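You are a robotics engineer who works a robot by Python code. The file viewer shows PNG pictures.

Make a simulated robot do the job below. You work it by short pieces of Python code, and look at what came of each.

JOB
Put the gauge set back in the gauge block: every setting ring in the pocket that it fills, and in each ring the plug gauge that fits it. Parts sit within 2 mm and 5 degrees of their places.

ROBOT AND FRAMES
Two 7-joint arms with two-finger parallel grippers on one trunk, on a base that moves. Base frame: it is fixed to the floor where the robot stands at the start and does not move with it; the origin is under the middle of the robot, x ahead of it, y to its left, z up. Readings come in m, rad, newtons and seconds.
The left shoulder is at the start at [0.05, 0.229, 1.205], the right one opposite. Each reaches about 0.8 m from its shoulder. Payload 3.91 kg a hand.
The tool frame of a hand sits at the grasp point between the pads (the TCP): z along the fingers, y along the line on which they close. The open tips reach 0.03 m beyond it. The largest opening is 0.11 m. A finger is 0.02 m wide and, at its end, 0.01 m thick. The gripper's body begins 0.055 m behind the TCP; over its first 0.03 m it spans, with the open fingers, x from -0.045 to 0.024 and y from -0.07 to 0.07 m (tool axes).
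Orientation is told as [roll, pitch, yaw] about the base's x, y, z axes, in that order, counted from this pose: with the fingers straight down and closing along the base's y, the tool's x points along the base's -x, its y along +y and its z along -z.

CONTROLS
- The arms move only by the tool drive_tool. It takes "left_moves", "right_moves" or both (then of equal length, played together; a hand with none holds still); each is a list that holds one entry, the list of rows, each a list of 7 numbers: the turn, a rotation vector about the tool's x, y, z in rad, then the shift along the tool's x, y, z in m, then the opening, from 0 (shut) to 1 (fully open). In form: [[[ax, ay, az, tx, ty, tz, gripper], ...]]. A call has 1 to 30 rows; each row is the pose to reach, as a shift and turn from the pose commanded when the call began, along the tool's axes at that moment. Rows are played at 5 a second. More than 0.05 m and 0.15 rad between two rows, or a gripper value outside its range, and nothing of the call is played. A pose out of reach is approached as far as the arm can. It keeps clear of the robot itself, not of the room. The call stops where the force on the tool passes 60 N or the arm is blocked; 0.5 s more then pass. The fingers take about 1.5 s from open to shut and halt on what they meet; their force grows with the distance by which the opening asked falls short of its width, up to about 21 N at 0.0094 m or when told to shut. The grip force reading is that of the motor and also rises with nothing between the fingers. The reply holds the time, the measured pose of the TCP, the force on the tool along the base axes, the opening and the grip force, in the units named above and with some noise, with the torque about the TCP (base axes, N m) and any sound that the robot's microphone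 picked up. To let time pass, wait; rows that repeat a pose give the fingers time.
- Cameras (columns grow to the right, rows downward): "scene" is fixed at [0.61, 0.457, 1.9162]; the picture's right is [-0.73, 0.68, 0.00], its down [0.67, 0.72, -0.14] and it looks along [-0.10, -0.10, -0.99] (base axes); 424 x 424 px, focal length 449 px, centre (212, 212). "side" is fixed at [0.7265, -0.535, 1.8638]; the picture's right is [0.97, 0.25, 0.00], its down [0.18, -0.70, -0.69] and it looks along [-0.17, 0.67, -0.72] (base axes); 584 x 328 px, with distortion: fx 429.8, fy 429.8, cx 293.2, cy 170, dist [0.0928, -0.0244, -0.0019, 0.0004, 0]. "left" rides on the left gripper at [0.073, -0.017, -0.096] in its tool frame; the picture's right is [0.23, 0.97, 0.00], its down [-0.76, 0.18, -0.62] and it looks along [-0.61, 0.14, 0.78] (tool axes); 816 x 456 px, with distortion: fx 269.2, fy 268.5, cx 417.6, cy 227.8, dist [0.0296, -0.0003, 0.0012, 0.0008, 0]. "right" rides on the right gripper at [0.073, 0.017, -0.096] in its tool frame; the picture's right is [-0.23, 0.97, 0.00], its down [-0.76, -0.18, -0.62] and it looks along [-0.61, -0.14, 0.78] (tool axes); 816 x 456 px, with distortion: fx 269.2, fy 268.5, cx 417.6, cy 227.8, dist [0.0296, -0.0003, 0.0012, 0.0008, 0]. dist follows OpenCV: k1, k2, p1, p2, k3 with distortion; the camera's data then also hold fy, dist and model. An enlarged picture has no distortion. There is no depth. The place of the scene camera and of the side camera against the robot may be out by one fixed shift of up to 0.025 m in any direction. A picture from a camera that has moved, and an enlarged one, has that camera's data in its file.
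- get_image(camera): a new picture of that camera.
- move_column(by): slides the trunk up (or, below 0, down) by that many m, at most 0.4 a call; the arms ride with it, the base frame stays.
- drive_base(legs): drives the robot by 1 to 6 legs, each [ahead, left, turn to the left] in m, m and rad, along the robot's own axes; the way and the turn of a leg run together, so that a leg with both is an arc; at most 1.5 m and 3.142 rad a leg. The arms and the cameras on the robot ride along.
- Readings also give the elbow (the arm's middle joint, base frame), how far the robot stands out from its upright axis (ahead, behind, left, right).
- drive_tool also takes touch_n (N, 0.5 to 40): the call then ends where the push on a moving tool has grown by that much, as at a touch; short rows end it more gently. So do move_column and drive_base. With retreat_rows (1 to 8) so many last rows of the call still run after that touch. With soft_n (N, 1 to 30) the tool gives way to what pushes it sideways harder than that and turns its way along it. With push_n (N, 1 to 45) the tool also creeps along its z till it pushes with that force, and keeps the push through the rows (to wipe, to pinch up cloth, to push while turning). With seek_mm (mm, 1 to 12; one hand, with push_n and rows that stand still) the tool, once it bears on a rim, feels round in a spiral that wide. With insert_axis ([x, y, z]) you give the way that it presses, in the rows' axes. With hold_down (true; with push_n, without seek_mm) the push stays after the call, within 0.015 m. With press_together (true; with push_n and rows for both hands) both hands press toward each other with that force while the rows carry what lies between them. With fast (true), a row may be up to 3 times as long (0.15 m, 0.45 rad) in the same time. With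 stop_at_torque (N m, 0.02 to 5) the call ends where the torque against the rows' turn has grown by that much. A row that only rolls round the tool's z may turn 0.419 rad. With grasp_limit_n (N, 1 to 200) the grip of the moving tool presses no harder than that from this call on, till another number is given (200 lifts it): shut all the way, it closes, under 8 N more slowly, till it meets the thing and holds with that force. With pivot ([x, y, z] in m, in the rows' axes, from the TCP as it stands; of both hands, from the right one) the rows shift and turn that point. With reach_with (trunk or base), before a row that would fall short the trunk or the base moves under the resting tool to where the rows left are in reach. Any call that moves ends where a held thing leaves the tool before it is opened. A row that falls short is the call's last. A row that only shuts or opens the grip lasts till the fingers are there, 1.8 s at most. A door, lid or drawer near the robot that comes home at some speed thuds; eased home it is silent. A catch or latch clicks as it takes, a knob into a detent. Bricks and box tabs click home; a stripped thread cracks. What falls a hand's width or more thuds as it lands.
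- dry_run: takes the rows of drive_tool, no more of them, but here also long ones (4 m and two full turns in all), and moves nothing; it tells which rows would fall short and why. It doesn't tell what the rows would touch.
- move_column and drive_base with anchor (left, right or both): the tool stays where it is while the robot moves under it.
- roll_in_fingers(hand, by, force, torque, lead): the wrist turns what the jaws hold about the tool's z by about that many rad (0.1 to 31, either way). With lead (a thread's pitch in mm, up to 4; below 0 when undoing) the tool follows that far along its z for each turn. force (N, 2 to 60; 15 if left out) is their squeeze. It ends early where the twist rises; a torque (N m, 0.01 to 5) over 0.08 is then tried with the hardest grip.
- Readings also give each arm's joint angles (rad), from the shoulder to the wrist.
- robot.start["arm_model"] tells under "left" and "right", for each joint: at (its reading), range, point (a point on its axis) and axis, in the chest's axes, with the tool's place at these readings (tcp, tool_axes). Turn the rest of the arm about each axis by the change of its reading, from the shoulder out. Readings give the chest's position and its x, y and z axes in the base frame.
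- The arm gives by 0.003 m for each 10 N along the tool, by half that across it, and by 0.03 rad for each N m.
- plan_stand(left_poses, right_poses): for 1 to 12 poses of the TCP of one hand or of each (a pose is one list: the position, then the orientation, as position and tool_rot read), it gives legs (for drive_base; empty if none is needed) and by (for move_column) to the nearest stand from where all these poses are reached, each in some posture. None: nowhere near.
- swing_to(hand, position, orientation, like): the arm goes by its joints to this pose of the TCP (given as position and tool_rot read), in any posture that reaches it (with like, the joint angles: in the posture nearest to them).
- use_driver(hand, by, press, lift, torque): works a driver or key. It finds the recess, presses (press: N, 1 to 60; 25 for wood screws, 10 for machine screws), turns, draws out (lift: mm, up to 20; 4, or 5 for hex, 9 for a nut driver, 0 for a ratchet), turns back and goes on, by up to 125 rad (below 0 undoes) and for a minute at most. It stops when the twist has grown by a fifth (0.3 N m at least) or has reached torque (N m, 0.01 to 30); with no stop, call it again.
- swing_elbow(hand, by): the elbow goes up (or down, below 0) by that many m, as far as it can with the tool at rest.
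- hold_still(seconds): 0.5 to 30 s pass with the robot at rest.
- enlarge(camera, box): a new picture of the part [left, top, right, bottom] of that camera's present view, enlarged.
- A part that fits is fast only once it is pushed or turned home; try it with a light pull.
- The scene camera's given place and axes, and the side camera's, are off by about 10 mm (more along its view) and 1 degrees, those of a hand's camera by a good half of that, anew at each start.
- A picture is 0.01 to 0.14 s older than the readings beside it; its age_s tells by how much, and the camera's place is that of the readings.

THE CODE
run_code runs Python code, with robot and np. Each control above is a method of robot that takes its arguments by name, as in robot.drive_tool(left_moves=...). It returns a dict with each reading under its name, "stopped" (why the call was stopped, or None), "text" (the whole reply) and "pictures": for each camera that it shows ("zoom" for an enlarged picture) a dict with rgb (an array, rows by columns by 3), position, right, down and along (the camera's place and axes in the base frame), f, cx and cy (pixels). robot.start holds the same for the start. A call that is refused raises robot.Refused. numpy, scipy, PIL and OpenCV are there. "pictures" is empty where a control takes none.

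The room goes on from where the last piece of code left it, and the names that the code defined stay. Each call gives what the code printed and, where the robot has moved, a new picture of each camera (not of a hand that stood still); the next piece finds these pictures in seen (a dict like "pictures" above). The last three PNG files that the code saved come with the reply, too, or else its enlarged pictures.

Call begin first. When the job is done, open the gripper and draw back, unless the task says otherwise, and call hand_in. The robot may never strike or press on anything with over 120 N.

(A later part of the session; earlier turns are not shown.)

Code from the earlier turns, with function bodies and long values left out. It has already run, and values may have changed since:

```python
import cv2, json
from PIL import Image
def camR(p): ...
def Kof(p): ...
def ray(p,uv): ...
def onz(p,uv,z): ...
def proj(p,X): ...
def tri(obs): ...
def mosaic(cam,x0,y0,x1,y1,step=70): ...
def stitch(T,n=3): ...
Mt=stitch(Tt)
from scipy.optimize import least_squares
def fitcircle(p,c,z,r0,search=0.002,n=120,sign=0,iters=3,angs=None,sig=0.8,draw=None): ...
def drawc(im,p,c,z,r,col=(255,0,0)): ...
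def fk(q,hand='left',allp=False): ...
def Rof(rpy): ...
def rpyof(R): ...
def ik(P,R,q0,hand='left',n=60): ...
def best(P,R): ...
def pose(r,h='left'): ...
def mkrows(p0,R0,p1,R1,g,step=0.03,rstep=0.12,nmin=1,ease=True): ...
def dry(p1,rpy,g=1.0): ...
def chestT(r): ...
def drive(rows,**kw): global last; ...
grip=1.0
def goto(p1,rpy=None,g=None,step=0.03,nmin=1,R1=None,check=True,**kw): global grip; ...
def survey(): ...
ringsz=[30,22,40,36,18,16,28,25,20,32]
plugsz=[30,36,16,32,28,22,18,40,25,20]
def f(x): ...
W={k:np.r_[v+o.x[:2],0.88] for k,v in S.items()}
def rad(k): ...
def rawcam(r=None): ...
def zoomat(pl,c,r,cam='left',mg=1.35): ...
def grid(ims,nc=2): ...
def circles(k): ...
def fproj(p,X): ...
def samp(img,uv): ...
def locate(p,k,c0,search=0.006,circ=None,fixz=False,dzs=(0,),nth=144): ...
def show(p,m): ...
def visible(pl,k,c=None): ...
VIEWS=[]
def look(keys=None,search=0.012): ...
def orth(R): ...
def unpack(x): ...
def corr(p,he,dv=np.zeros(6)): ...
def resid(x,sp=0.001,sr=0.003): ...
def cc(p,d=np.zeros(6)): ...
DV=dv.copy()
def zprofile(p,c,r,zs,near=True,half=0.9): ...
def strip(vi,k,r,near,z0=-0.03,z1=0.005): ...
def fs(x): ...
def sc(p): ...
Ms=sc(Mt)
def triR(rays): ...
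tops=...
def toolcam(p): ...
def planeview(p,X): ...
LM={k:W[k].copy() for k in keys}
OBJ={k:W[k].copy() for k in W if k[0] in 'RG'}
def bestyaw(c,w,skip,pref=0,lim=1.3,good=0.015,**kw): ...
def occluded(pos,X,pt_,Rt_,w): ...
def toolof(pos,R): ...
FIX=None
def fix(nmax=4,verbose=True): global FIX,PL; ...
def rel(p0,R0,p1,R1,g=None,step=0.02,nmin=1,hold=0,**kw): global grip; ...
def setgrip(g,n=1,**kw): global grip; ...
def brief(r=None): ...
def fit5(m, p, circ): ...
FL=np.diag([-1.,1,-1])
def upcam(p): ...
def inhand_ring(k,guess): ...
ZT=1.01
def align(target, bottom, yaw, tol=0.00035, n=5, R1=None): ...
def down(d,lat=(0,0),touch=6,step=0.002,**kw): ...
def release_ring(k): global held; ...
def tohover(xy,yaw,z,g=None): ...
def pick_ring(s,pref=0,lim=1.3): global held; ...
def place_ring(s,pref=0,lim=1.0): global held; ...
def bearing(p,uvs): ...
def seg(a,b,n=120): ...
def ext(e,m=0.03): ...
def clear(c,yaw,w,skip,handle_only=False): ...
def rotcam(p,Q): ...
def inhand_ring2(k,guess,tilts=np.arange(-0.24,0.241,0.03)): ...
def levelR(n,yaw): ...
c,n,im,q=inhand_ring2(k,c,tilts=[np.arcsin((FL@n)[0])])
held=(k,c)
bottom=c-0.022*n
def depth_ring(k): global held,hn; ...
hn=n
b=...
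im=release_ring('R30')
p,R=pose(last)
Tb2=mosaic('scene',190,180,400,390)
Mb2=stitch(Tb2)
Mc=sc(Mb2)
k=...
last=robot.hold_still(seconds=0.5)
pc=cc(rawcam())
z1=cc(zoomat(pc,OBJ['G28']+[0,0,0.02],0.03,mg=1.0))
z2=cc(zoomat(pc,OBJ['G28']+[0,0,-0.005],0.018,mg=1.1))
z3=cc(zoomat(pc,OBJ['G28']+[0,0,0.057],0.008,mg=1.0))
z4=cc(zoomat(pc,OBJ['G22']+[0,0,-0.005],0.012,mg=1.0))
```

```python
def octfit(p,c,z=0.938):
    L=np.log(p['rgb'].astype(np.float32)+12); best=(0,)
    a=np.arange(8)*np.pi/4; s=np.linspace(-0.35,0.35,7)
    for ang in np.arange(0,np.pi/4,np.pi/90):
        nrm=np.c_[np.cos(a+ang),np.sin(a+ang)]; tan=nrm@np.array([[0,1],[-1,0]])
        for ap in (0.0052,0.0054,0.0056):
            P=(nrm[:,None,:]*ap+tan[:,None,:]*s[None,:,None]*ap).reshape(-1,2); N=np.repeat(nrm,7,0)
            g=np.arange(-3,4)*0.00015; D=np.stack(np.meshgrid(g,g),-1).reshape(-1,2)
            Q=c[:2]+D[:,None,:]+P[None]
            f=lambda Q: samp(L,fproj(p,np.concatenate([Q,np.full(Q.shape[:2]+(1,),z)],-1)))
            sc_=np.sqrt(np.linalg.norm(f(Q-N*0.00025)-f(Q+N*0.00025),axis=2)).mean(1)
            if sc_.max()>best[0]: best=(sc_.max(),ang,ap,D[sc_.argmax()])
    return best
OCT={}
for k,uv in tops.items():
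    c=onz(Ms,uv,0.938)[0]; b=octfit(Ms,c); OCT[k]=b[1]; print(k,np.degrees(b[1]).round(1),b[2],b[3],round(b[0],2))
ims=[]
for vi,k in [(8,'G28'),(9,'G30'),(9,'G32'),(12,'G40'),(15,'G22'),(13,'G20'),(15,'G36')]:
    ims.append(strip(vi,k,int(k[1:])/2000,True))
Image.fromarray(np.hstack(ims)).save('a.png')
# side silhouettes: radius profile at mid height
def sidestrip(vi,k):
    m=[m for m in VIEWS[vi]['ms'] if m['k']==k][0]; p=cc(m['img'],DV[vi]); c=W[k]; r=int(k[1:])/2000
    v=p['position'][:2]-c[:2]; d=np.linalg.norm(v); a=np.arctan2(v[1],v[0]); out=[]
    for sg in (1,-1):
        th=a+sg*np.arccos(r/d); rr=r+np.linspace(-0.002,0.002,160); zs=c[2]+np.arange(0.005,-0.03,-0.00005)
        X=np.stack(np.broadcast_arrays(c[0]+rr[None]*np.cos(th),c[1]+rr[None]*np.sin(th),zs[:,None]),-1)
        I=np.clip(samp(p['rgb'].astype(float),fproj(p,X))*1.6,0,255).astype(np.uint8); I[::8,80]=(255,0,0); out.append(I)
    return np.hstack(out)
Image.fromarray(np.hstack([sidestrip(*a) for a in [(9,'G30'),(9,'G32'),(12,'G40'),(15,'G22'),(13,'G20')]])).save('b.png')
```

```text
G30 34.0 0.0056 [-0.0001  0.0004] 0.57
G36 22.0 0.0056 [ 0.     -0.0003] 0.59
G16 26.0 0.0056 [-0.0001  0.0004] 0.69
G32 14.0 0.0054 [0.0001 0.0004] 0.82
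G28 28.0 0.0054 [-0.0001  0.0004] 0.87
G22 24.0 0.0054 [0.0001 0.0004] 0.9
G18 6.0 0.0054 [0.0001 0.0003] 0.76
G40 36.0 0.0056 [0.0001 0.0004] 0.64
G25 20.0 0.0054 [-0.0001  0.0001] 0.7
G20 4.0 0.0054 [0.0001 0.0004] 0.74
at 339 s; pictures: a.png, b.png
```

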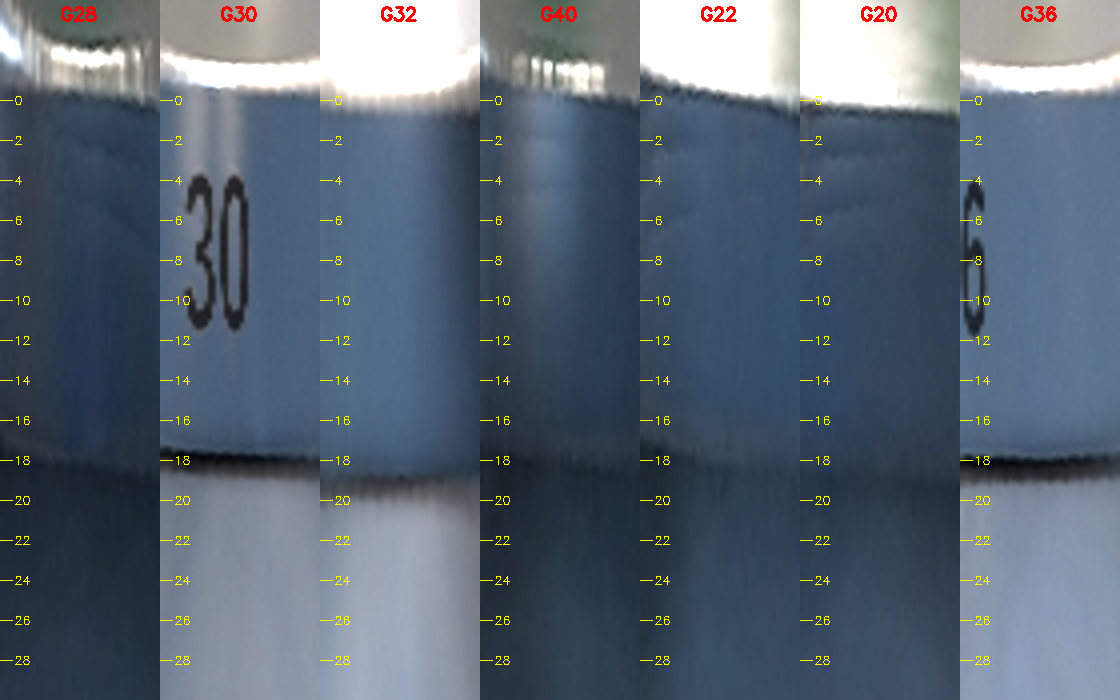

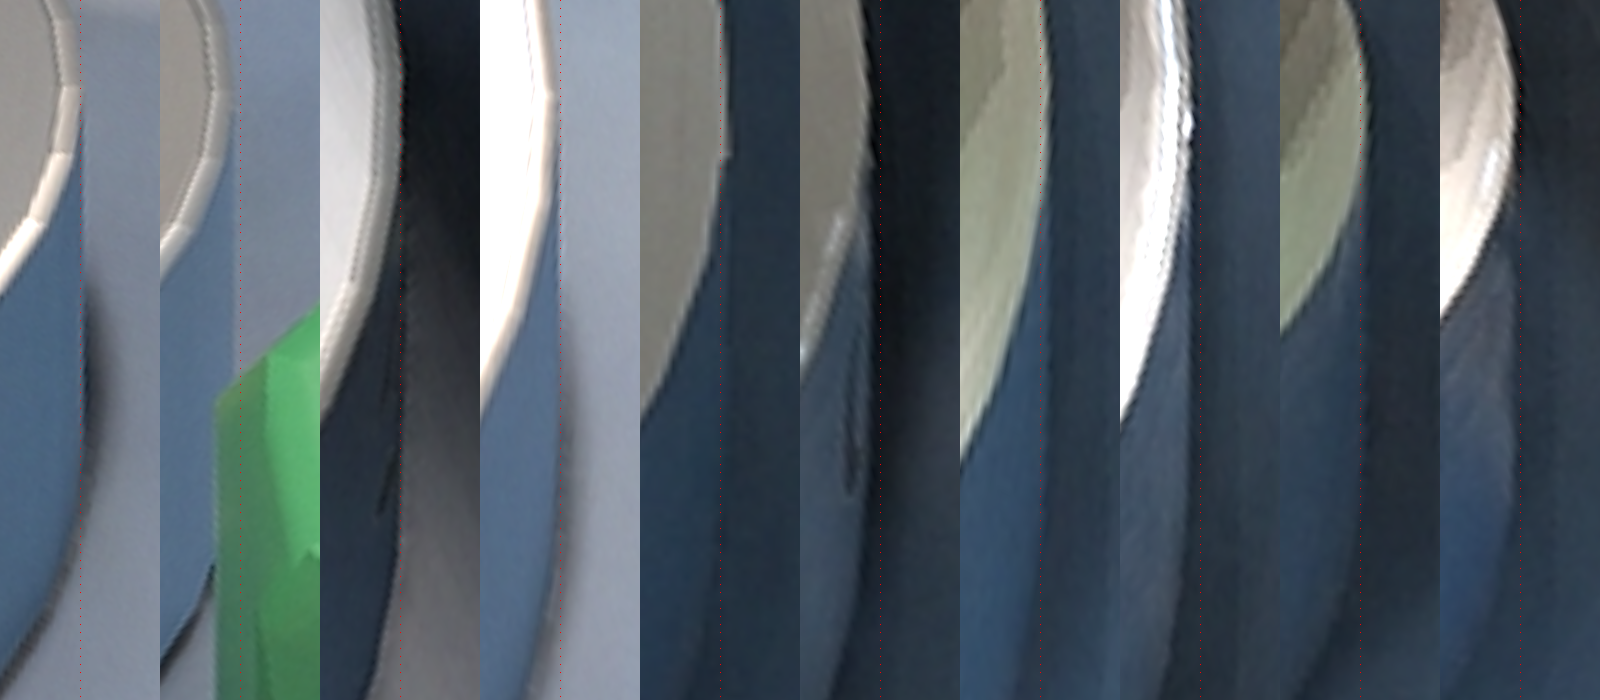

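```python
HS=0.0178; ZG=0.8812
def plugpts(k,c,pos,w=None,tool=None,nrm=np.array([0,0,1.])):
    r=int(k[1:])/2000-0.00003; v=pos[:2]-c[:2]; a=np.arctan2(v[1],v[0]); al=np.arccos(min(0.99,r/np.linalg.norm(v)))
    th1=a+np.linspace(-np.pi,np.pi,120,endpoint=False); th2=a+np.linspace(-al,al,50)
    th=np.r_[th1,th2,np.full(12,a+al),np.full(12,a-al)]
    zs=np.linspace(-0.003,-HS+0.002,12); dz=np.r_[np.zeros(120),np.full(50,-HS),zs,zs]
    ty=np.r_[np.zeros(120),np.ones(50),np.full(24,2)].astype(int)
    U=np.c_[np.cos(th),np.sin(th),0*th]; D=U*r+np.c_[0*dz,0*dz,dz]
    t=np.linspace(0.3,0.999,300); Q=pos+(c+D-pos)[:,None,:]*t[None,:,None]
    hit=((np.hypot(Q[...,0]-c[0],Q[...,1]-c[1])<0.0082)&(Q[...,2]>c[2]+0.003)&(Q[...,2]<c[2]+0.059)).any(1)
    if tool is not None:
        T=(Q-tool[0])@tool[1]; hit|=((np.abs(T[...,0])<0.0125)&(np.abs(T[...,1])>w/2-0.002)&(np.abs(T[...,1])<w/2+0.017)&(T[...,2]<0.033)).any(1)
    return D[~hit],U[~hit],ty[~hit],r
def locate_plug(p,k,c0,w=None,tool=None,search=0.004,sz=0.0007,types=(0,1,2),tilt=False):
    c=np.array(c0,float); z0=c[2]; L=cv2.GaussianBlur(np.log(p['rgb'].astype(np.float32)+12),(0,0),0.8)
    D,U,ty,r=plugpts(k,c,p['position'],w,tool); s=np.isin(ty,types); D,U,ty=D[s],U[s],ty[s]
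    g=np.arange(-search,search+1e-6,0.0002); G=np.stack(np.meshgrid(g,g,[0]),-1).reshape(-1,3)
    X=c+G[:,None,:]+D[None]; d=samp(L,fproj(p,X-U*0.0002))-samp(L,fproj(p,X+U*0.0002))
    e=np.where(ty==0,np.maximum(d.mean(2),0)*1.7,np.linalg.norm(d,axis=2)); c=c+G[(e**2/(e**2+0.12**2)).sum(1).argmax()]
    tl=np.zeros(2); N=len(D)
    for wd in (0.0005,0.00035,0.0003):
        rr=np.linspace(-wd,wd,25); Dt=D+np.c_[D[:,2]*tl[0],D[:,2]*tl[1],-D[:,0]*tl[0]-D[:,1]*tl[1]]
        uv=fproj(p,c+Dt[:,None,:]+U[:,None,:]*rr[None,:,None]); gr=-np.gradient(samp(L,uv),axis=1)/(rr[1]-rr[0])*1e-4
        e=np.where((ty==0)[:,None],gr.mean(2)*1.7,np.linalg.norm(gr,axis=2)); kk=e.argmax(1); E=uv[np.arange(N),kk]; H,Wd=L.shape[:2]
        ok=(kk>0)&(kk<24)&(e.max(1)>0.02)&(E[:,0]>2)&(E[:,0]<Wd-2)&(E[:,1]>2)&(E[:,1]<H-2)
        V=ray(p,E[ok]); tt=ty[ok]; o_=p['position']
        def rs(x):
            n=np.array([x[3],x[4],1.]);n/=np.linalg.norm(n); cen=x[:3]+np.where(tt==1,-HS,0)[:,None]*n
            Q=o_+V*(((cen-o_)@n)/(V@n))[:,None]; a=np.linalg.norm(Q-cen,axis=1)-r
            m=np.cross(V,n); b=np.abs(m@(x[:3]-o_))/np.linalg.norm(m,axis=1)-r
            return np.r_[np.where(tt==2,b,a)/0.0001,(x[2]-z0)/sz*3,x[3:]/(0.02 if tilt else 1e-4)*3]
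        f=least_squares(rs,np.r_[c,tl],x_scale=[.001,.001,.001,.01,.01],loss=lambda z:np.where(np.arange(len(z))<len(z)-3,np.array([np.log1p(z),1/(1+z),-1/(1+z)**2]),np.array([z,1+0*z,0*z])))
        c=f.x[:3]; tl=f.x[3:]
    res=f.fun[:-3]*0.0001; good=np.abs(res)<0.00015
    return dict(k=k,c=c,tilt=tl,q=good.sum()/N,uv=E[ok][good],med=[round(float(np.median(res[tt==i])*1e3),3) if (tt==i).any() else None for i in range(3)],cnt=[int((good&(tt==i)).sum()) for i in range(3)])
def see_plug(k,sz=0.0002):
    pc=cc(rawcam()); tool=toolof(pc['position'],camR(pc)); C=OBJ[k]
    z=cc(zoomat(pc,C-[0,0,0.008],int(k[1:])/2000+0.008,mg=1.0)); m=locate_plug(z,k,C,last['left_width'],tool,sz=sz)
    p=tool[0]+C-m['c']; print('  see',k,'tcp-plug',((p-C)*1e3).round(2),'shift',((m['c']-C)*1e3).round(2),'q',round(m['q'],2),m['cnt'],m['med'])
    return p,tool[1],m,z
def plugyaw(k,pref=0):
    ys=OCT[k]+np.arange(-3,3)*np.pi/4; cl=np.array([clear(OBJ[k],y,0.03,[k],handle_only=True) for y in ys])
    i=np.argmax(np.minimum(cl,0.015)-0.004*np.abs(ys-pref)); return ys[i],cl[i]
for s in sorted(plugsz): print(s,np.round(plugyaw('G%d'%s),3))
ZT=1.045; k='G28'; C=OBJ[k]; yaw,cl=plugyaw(k)
p,R=pose(last); goto(np.r_[C[:2],0.985],(0,0,yaw),g=0.03/0.11,nmin=3); last=robot.hold_still(seconds=0.5)
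p,R,m,z=see_plug(k); ims=[show(z,m)]
assert m['q']>0.4 and np.linalg.norm(p[:2]-C[:2])<0.004
rel(p,R,np.r_[C[:2],0.94],Rof((0,0,yaw)),step=0.005,touch_n=3,hold=1); brief()
p,R,m,z=see_plug(k); ims.append(show(z,m)); Image.fromarray(grid(ims)).save('a.png')
```

```text
16 [-0.332  0.063]
18 [0.105 0.041]
20 [0.07  0.019]
22 [-0.367  0.035]
25 [-0.436  0.015]
28 [-0.297  0.034]
30 [-0.192  0.012]
32 [0.244 0.056]
36 [-0.401  0.014]
40 [-0.157  0.014]
  see G28 tcp-plug [ -0.17   0.01 104.64] shift [ 0.37 -0.12 -0.04] q 0.87 [79, 40, 24] [-0.034, 0.09, -0.022]
  t 343.1 stop None p [0.6058, 0.2671, 0.9405] F [0.0, 0.0, 0.4] M [-0.02, 0.01, 0.01] w 0.0307 gf 0.1 []
  see G28 tcp-plug [ 0.52  0.72 59.49] shift [ 0.71 -0.61  0.05] q 0.73 [72, 20, 24] [-0.011, 0.154, 0.025]
at 343 s; pictures: scene, left, side, a.png
```

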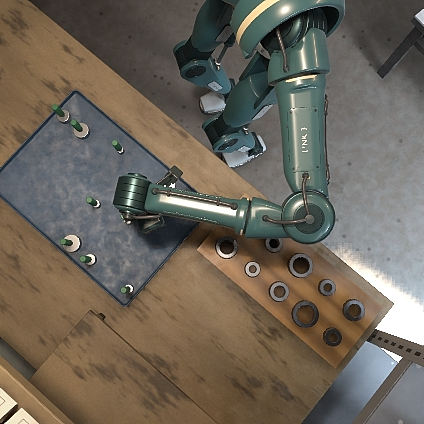

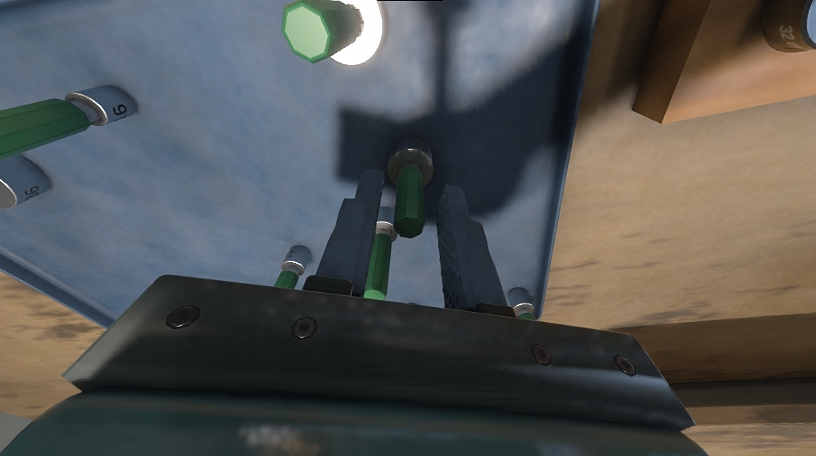

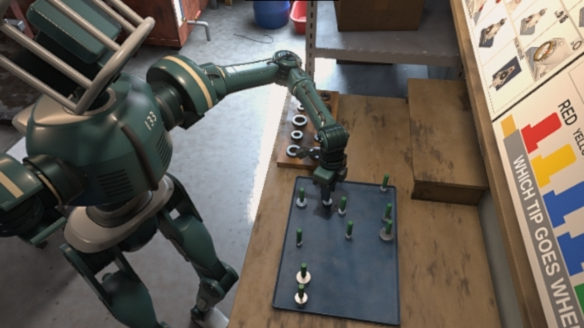

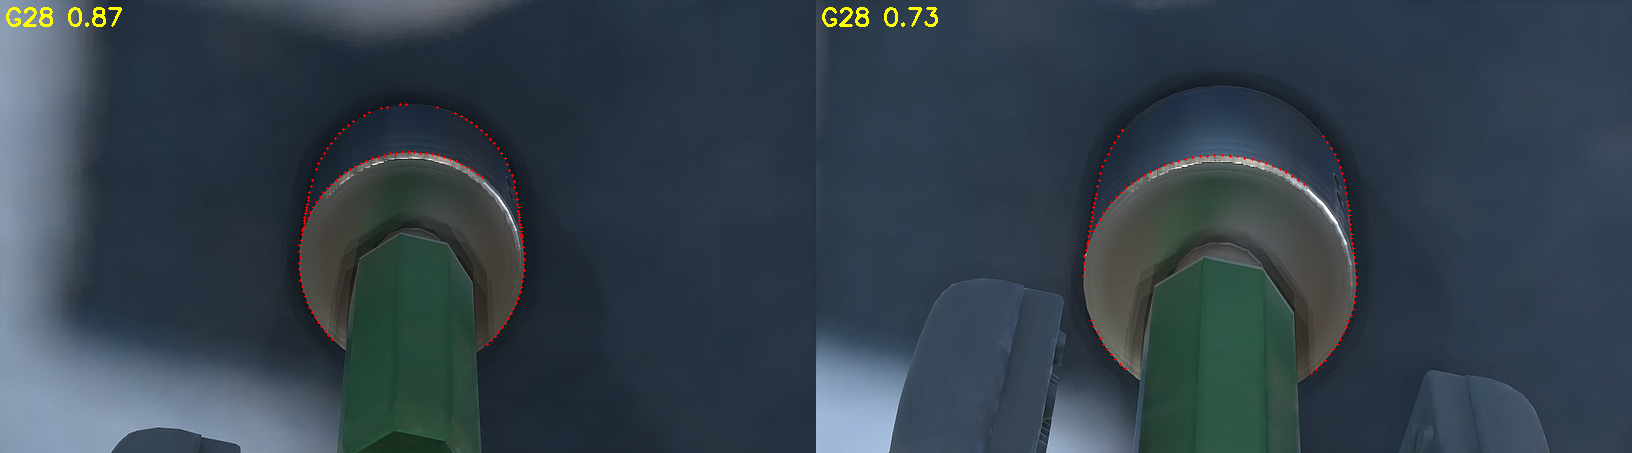

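```python
HS=0.0182
def inhand_plug(k,guess,sz=0.0007,tilt=True):
    pl=rawcam(); c0=FL@np.array(guess); z=upcam(zoomat(upcam(pl),c0-[0,0,0.008],int(k[1:])/2000+0.008,mg=1.0))
    m=locate_plug(z,k,c0,last['left_width'],(np.zeros(3),FL),sz=sz,tilt=tilt,search=0.003)
    n=np.r_[m['tilt'],1];n/=np.linalg.norm(n)
    print(' in hand',k,(FL@m['c']*1e3).round(2),'tilt',m['tilt'].round(4),'q',round(m['q'],2),m['cnt'],m['med'])
    return FL@m['c'],FL@n,show(z,m),m['q']
rel(p,R,np.r_[p[:2]+0.6*(C[:2]-p[:2]),0.926],R,step=0.004,touch_n=3,hold=2); brief()
p,R,m,z=see_plug(k,sz=0.0007); print(rpyof(R))
g0=R.T@(C-p); print('expected in hand',g0*1e3)
setgrip(0.0); brief()
c,n,im,q=inhand_plug(k,[g0[0],0,g0[2]]); ims=[im]
OBJ.pop(k); held=(k,c)
p,R=pose(last); rel(p,R,p+[0,0,0.02],R,step=0.005,hold=1); brief()
c,n,im,q=inhand_plug(k,c); ims.append(im)
Image.fromarray(grid(ims)).save('a.png')
```

```text
t 344.5 stop None p [0.6086, 0.2649, 0.9258] F [-0.3, -1.2, 0.6] M [-0.02, 0.03, 0.01] w 0.0307 gf 0.1 []
  see G28 tcp-plug [ 1.5  -0.06 43.99] shift [ 0.67  0.89 -0.15] q 0.91 [59, 50, 18] [-0.026, 0.037, -0.002]
[ 0.0003  0.0003 -0.2975]
expected in hand [ 1.4346 -0.3906 43.9868]
  t 345.3 stop None p [0.6087, 0.2647, 0.9258] F [0.3, -0.4, -0.2] M [0.02, 0.01, 0.01] w 0.0134 gf 20.8 []
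 in hand G28 [ 1.4  -0.12 44.23] tilt [ 0.0061 -0.0007] q 0.9 [34, 50, 17] [-0.022, -0.0, -0.003]
  t 346.6 stop None p [0.6078, 0.2642, 0.9461] F [0.7, 0.0, -1.5] M [0.0, 0.01, -0.02] w 0.0134 gf 20.7 []
 in hand G28 [ 1.37 -0.11 44.32] tilt [ 0.0073 -0.0002] q 0.83 [29, 50, 14] [-0.032, -0.001, 0.013]
at 347 s; pictures: scene, left, side, a.png
```

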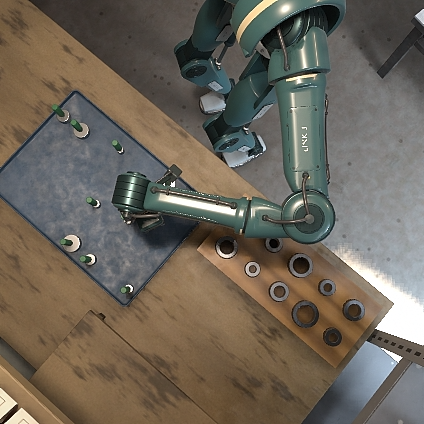

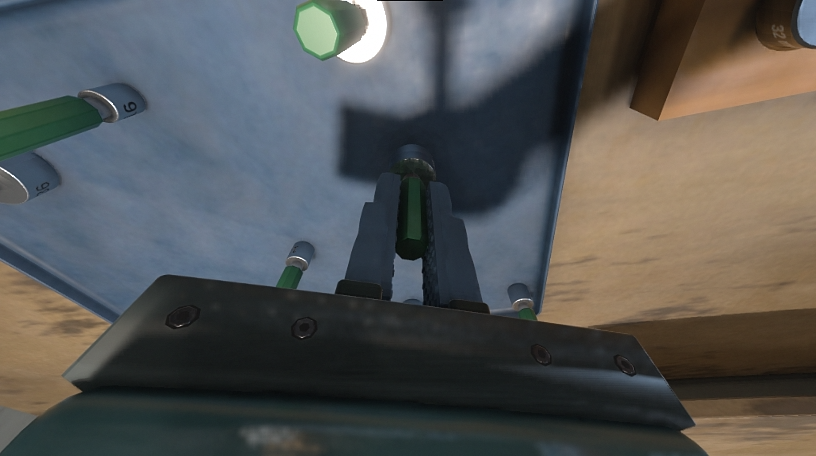

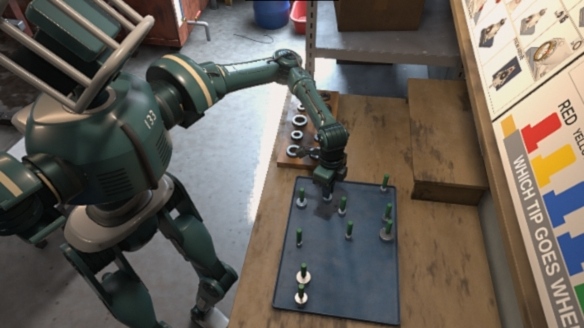

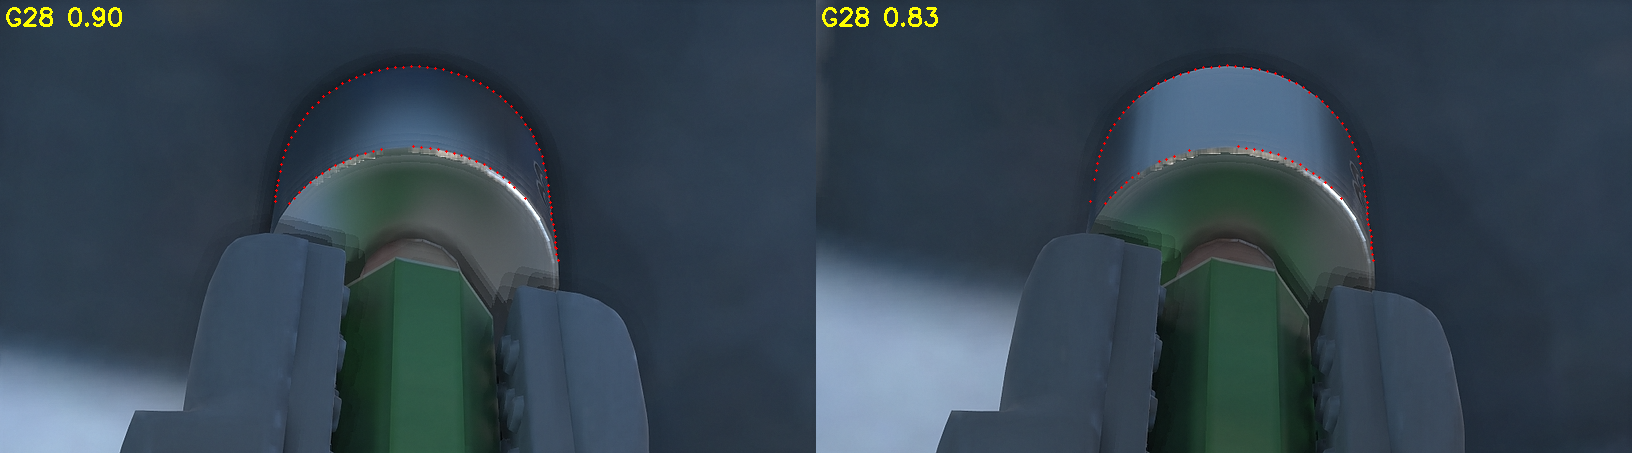

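```python
def hover_plug(s,yaw=0.1):
    global held,bottom
    k='G%d'%s; RG=LM['R%d'%s]; assert held[0]==k
    tohover(RG,yaw,RG[2]+0.02+held[1][2]+0.015)
    c,n,im,q=inhand_plug(k,held[1],sz=0.0003); assert q>0.45 and np.abs(c-held[1]).max()<0.0008 and abs(n[2])>0.9995
    held=(k,c); bottom=c-0.0199*n
    p,R,e=align(RG+[0,0,0.002],bottom,yaw,tol=0.0005,n=8); brief()
    return im
im=hover_plug(28)
z=zoomat(cc(PL),LM['R28'],0.03,mg=1.1); Image.fromarray(grid([im,z['rgb']])).save('a.png')
```

```text
in hand G28 [ 1.43 -0.2  44.26] tilt [ 0.0054 -0.0067] q 0.87 [34, 47, 16] [-0.017, -0.003, 0.012]
   align err [  1.9    1.6  -14.77] tilt 0.0053 ['R18', 'R36', 'R40', 'R25']
   align err [-0.39  0.87 -0.06] tilt 0.0072 ['R18', 'R36', 'R40', 'R25']
   align err [-0.66 -0.25 -0.43] tilt 0.0038 ['R18', 'R36', 'R40', 'R25']
   align err [-0.06  0.41  0.1 ] tilt 0.0036 ['R18', 'R36', 'R40', 'R25']
  t 355.5 stop None p [0.4263, 0.734, 0.9641] F [0.1, 0.0, -0.7] M [-0.01, -0.04, -0.01] w 0.0134 gf 20.7 []
at 356 s; pictures: scene, left, side, a.png
```

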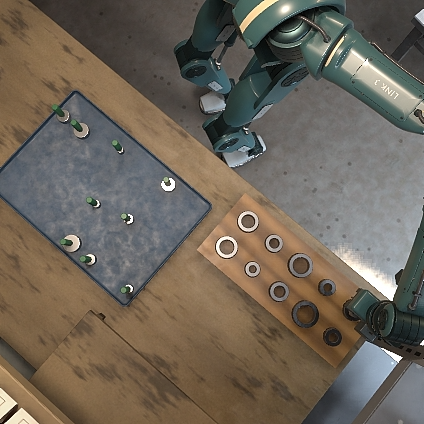

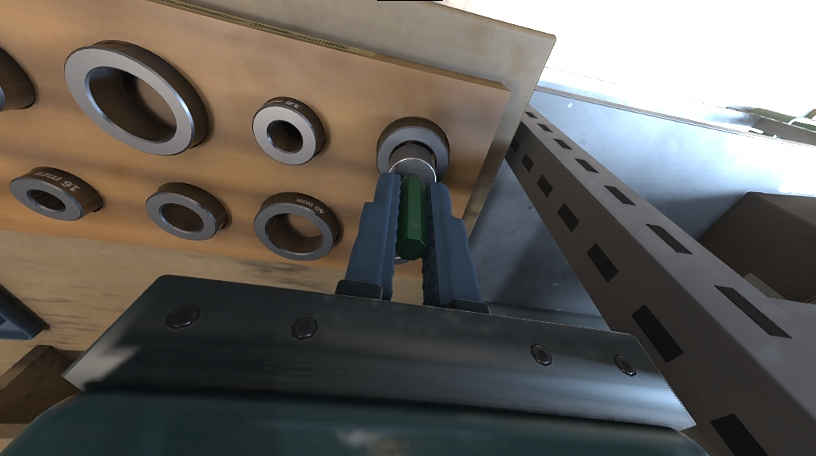

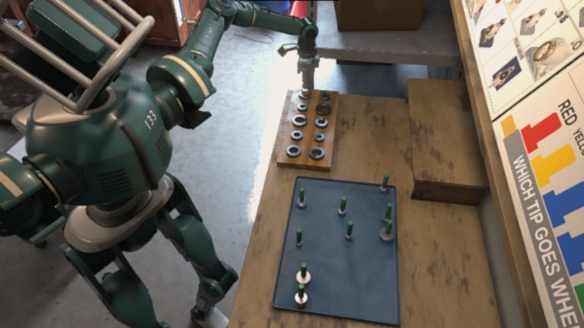

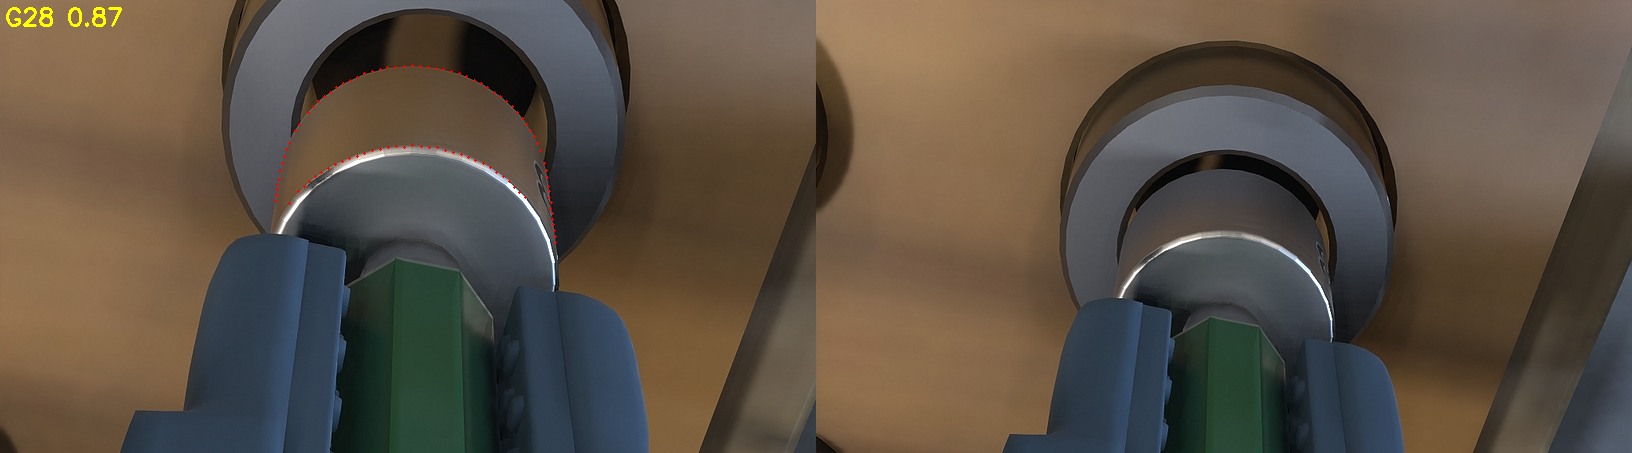

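```python
def plug_state(s):
    k='G%d'%s; RG=LM['R%d'%s]; p,R=fix(verbose=False); assert FIX['ms']
    pl=PL; c0=FL@held[1]; z=upcam(zoomat(upcam(pl),c0-[0,0,0.004],s/2000+0.008,mg=1.0))
    m=locate_plug(z,k,c0,last['left_width'],(np.zeros(3),FL),sz=0.0001,search=0.002,types=(0,))
    sl=FL@m['c']-held[1]
    b=p+R@bottom-RG+[0,0,0.022]
    print('  bottom vs floor',(b*1e3).round(2),'tilt',(-R[:2,2]).round(4),'slip',(sl*1e3).round(2),round(m['q'],2),'F',last['left_contact_force'],'M',last['left_moment'],'STOP' if last['stopped'] else '')
    return b,sl,m['q']
def insert(s,nmax=12):
    b,sl,q=plug_state(s); stuck=0
    for i in range(nmax):
        F=np.array(last['left_contact_force'])
        if b[2]>0.0185: lat=-0.4*b[:2]; d=0.003
        else: lat=F[:2]*0.0001 if np.linalg.norm(F[:2])>1.5 else np.zeros(2); d=min(0.006,b[2]+0.001)
        z0=b[2]; down(d,lat=lat,step=0.001,touch=5); b,sl,q=plug_state(s)
        if b[2]<0.0006: return True
        if q>0.4 and np.linalg.norm(sl)>0.001: print('slipped'); return False
        stuck=stuck+1 if z0-b[2]<0.0005 else 0
        if stuck>=2: print('stuck'); return False
    return False
ok=insert(28); print(ok)
z=zoomat(cc(PL),LM['R28'],0.03,mg=1.1); Image.fromarray(z['rgb']).save('a.png')
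```

```text
bottom vs floor [ 0.04 -0.4  23.91] tilt [-0.0002 -0.0036] slip [-0.06 -0.08  0.  ] 0.93 F [0.1, 0.0, -0.7] M [-0.01, -0.04, -0.01] 
  bottom vs floor [-0.35 -0.13 20.31] tilt [ 0.0001 -0.0036] slip [-0.06 -0.07  0.  ] 0.96 F [0.5, 1.0, -1.0] M [0.02, -0.01, 0.02] 
  bottom vs floor [-0.14  0.08 17.08] tilt [ 0.     -0.0031] slip [-0.05 -0.06  0.  ] 0.93 F [-0.7, -0.3, -1.2] M [-0.01, 0.01, 0.01] 
  bottom vs floor [-0.66  0.72 11.8 ] tilt [-0.    -0.003] slip [-0.05 -0.05  0.  ] 0.93 F [0.0, 0.4, -0.5] M [0.02, 0.0, -0.01] 
  bottom vs floor [-0.06  0.17  6.56] tilt [ 0.0015 -0.0027] slip [-0.02  0.    0.  ] 0.87 F [-2.0, -0.5, 0.0] M [-0.07, 0.09, 0.0] 
  bottom vs floor [-0.13  0.23  0.04] tilt [-0.0013 -0.0027] slip [-0.26  0.15 -0.  ] 0.89 F [0.1, 0.4, 0.4] M [0.0, 0.04, 0.04] 
True
at 363 s; pictures: scene, left, side, a.png
```

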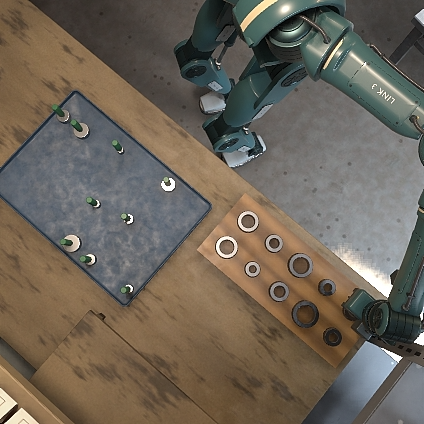

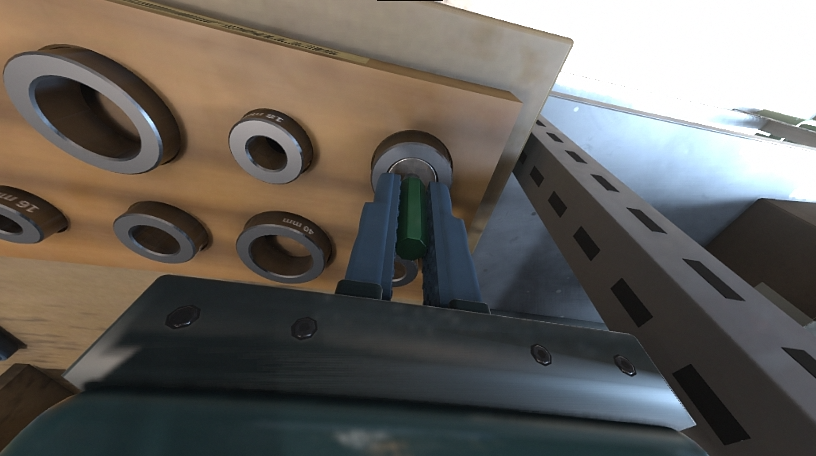

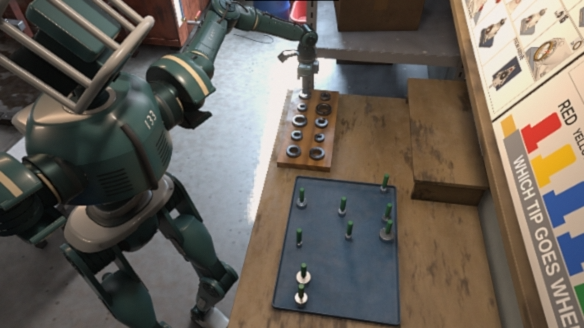

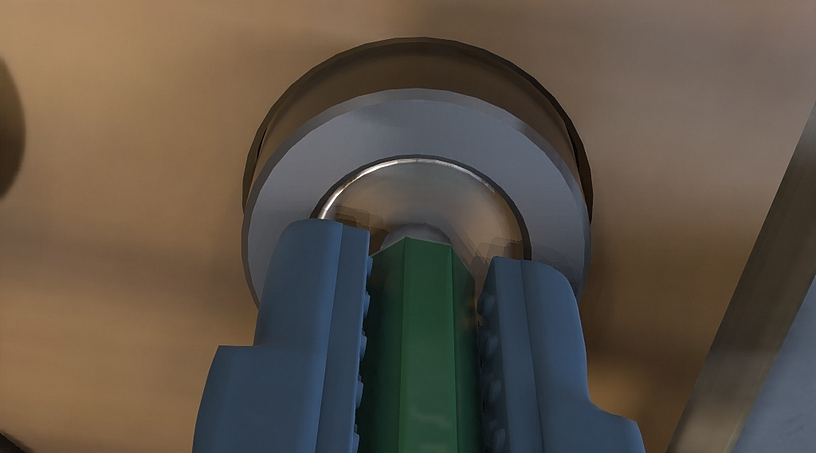

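```python
def release_plug(s):
    global held
    k='G%d'%s; kr='R%d'%s
    if not last['stopped']: down(0.0025,touch=3,step=0.001); brief()
    setgrip(0.03/0.11); held=None; RG=LM.pop(kr); OBJ[k]=RG+[0,0,-0.0021]
    p,R=pose(last); rel(p,R,p+[0,0,0.055],R,step=0.008,hold=2); brief()
    p,R=fix(verbose=False); assert FIX['ms']
    z=cc(zoomat(cc(PL),RG,rad(kr)+0.006,mg=1.2),FIX['d']); m=locate(z,kr,RG,search=0.003,dzs=(-0.002,0,0.002,0.004)); c,t,rms=fit5(m,z,circles(kr))
    print(' placed',k,'ring offset mm',((c-W['K%d'%s]-[0,0,0.013])*1e3).round(2),'tilt',t.round(4),'q',round(m['q'],2),[m['k'] for m in FIX['ms']])
    if m['q']>0.55: LM[kr]=np.r_[m['c'][:2]+(m['c'][:2]-z['position'][:2])*(RG[2]-m['c'][2])/(m['c'][2]-z['position'][2]),RG[2]]
    else: LM[kr]=RG
    OBJ[kr]=LM[kr].copy(); OBJ[k]=LM[kr]+[0,0,-0.0021]
    assert np.abs(c-RG).max()<0.0015
    return show(z,m)
def pick_plug(s,pref=0):
    global held
    k='G%d'%s; C=OBJ[k]; yaw,cl=plugyaw(k,pref); print('pick',k,round(yaw,2),round(cl,4)); assert cl>0.008
    tohover(C,yaw,0.99,g=0.03/0.11); drive([[0,0,0,0,0,0,grip]]*2)
    p,R,m,z=see_plug(k); assert m['q']>0.4 and np.linalg.norm(m['c']-C)<0.003
    if np.linalg.norm(p[:2]-C[:2])>0.003:
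        rel(p,R,np.r_[C[:2],0.985],Rof((0,0,yaw)),hold=2); p,R,m,z=see_plug(k); assert m['q']>0.4
    rel(p,R,np.r_[C[:2],0.94],Rof((0,0,yaw)),step=0.005,touch_n=3,hold=1); assert not last['stopped']
    p,R,m,z=see_plug(k); assert m['q']>0.4
    rel(p,R,np.r_[p[:2]+0.6*(C[:2]-p[:2]),0.926],R,step=0.004,touch_n=3,hold=2); assert not last['stopped']
    for i in range(4):
        p,R,m,z=see_plug(k,sz=0.0007); assert m['q']>0.4; g0=R.T@(C-p)
        if (abs(g0[1])<0.0007 and abs(g0[0])<0.002) or i==3: break
        rel(p,R,np.r_[p[:2]+0.7*(C[:2]-p[:2]),p[2]],R,hold=2)
    setgrip(0.0); brief(); assert 0.0125<last['left_width']<0.0148
    c,n,im,q=inhand_plug(k,[g0[0],0,g0[2]]); OBJ.pop(k); held=(k,c)
    p,R=pose(last); rel(p,R,p+[0,0,0.02],R,step=0.005,hold=1)
    c,n,im,q=inhand_plug(k,c); assert q>0.45; held=(k,c)
    return im
ims=[release_plug(28)]
ims.append(pick_plug(20)); ims.append(hover_plug(20))
Image.fromarray(grid(ims)).save('a.png')
```

```text
t 364.0 stop stopped in row 3 (left hand): the force on the tool changed by as much as was asked; the commanded pose now lies on the row's line, as far along as the tool got p [0.4257, 0.7334, 0.9398] F [0.0, 0.2, 1.0] M [-0.02, -0.01, -0.02] w 0.0134 gf 21.0 []
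  t 366.5 stop None p [0.4272, 0.7335, 0.9959] F [-0.5, 0.3, 0.4] M [0.0, 0.01, 0.01] w 0.0296 gf 0.1 []
 placed G28 ring offset mm [ 0.66  0.08 -0.23] tilt [-0.0022  0.0001] q 0.89 ['R18', 'R36', 'R25', 'R20']
pick G20 0.07 0.019
  see G20 tcp-plug [  2.77  -3.61 107.75] shift [-0.23 -0.65 -0.03] q 0.88 [63, 49, 23] [-0.025, 0.003, -0.048]
  see G20 tcp-plug [ -2.22  -1.14 105.75] shift [-0.01  0.5   0.05] q 0.88 [68, 42, 24] [0.001, 0.027, 0.012]
  see G20 tcp-plug [ 1.23  1.26 61.64] shift [-0.26 -0.59  0.08] q 0.75 [73, 19, 23] [0.004, 0.078, 0.05]
  see G20 tcp-plug [ 1.63  0.63 42.61] shift [0.87 0.71 0.14] q 0.76 [73, 19, 24] [-0.024, 0.175, -0.027]
  t 378.3 stop None p [0.7623, 0.3594, 0.9234] F [0.0, 0.0, -0.7] M [0.01, 0.0, 0.01] w 0.0133 gf 20.9 []
 in hand G20 [ 1.79 -0.05 42.73] tilt [ 0.0159 -0.0045] q 0.89 [37, 39, 13] [-0.022, 0.013, -0.079]
 in hand G20 [ 1.74 -0.06 42.76] tilt [ 0.0052 -0.0035] q 0.98 [36, 49, 14] [-0.004, -0.002, -0.0]
 in hand G20 [ 1.72 -0.06 42.77] tilt [ 0.0068 -0.0003] q 0.87 [24, 50, 14] [-0.035, 0.0, 0.006]
   align err [  0.23  -4.04 -12.  ] tilt 0.0035 ['R40', 'R25', 'R20']
   align err [-0.34  1.3   0.68] tilt 0.0034 ['R40', 'R25', 'R20']
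   align err [-0.85  0.73  0.46] tilt 0.0029 ['R40', 'R25', 'R20']
   align err [-0.68  0.65  0.43] tilt 0.0029 ['R40', 'R25', 'R20']
   align err [-0.01 -0.16 -0.07] tilt 0.0032 ['R40', 'R25', 'R20']
  t 389.1 stop None p [0.5009, 0.7428, 0.9625] F [0.2, -0.4, -0.1] M [-0.06, 0.01, 0.0] w 0.0133 gf 21.1 []
at 389 s; pictures: scene, left, side, a.png
```

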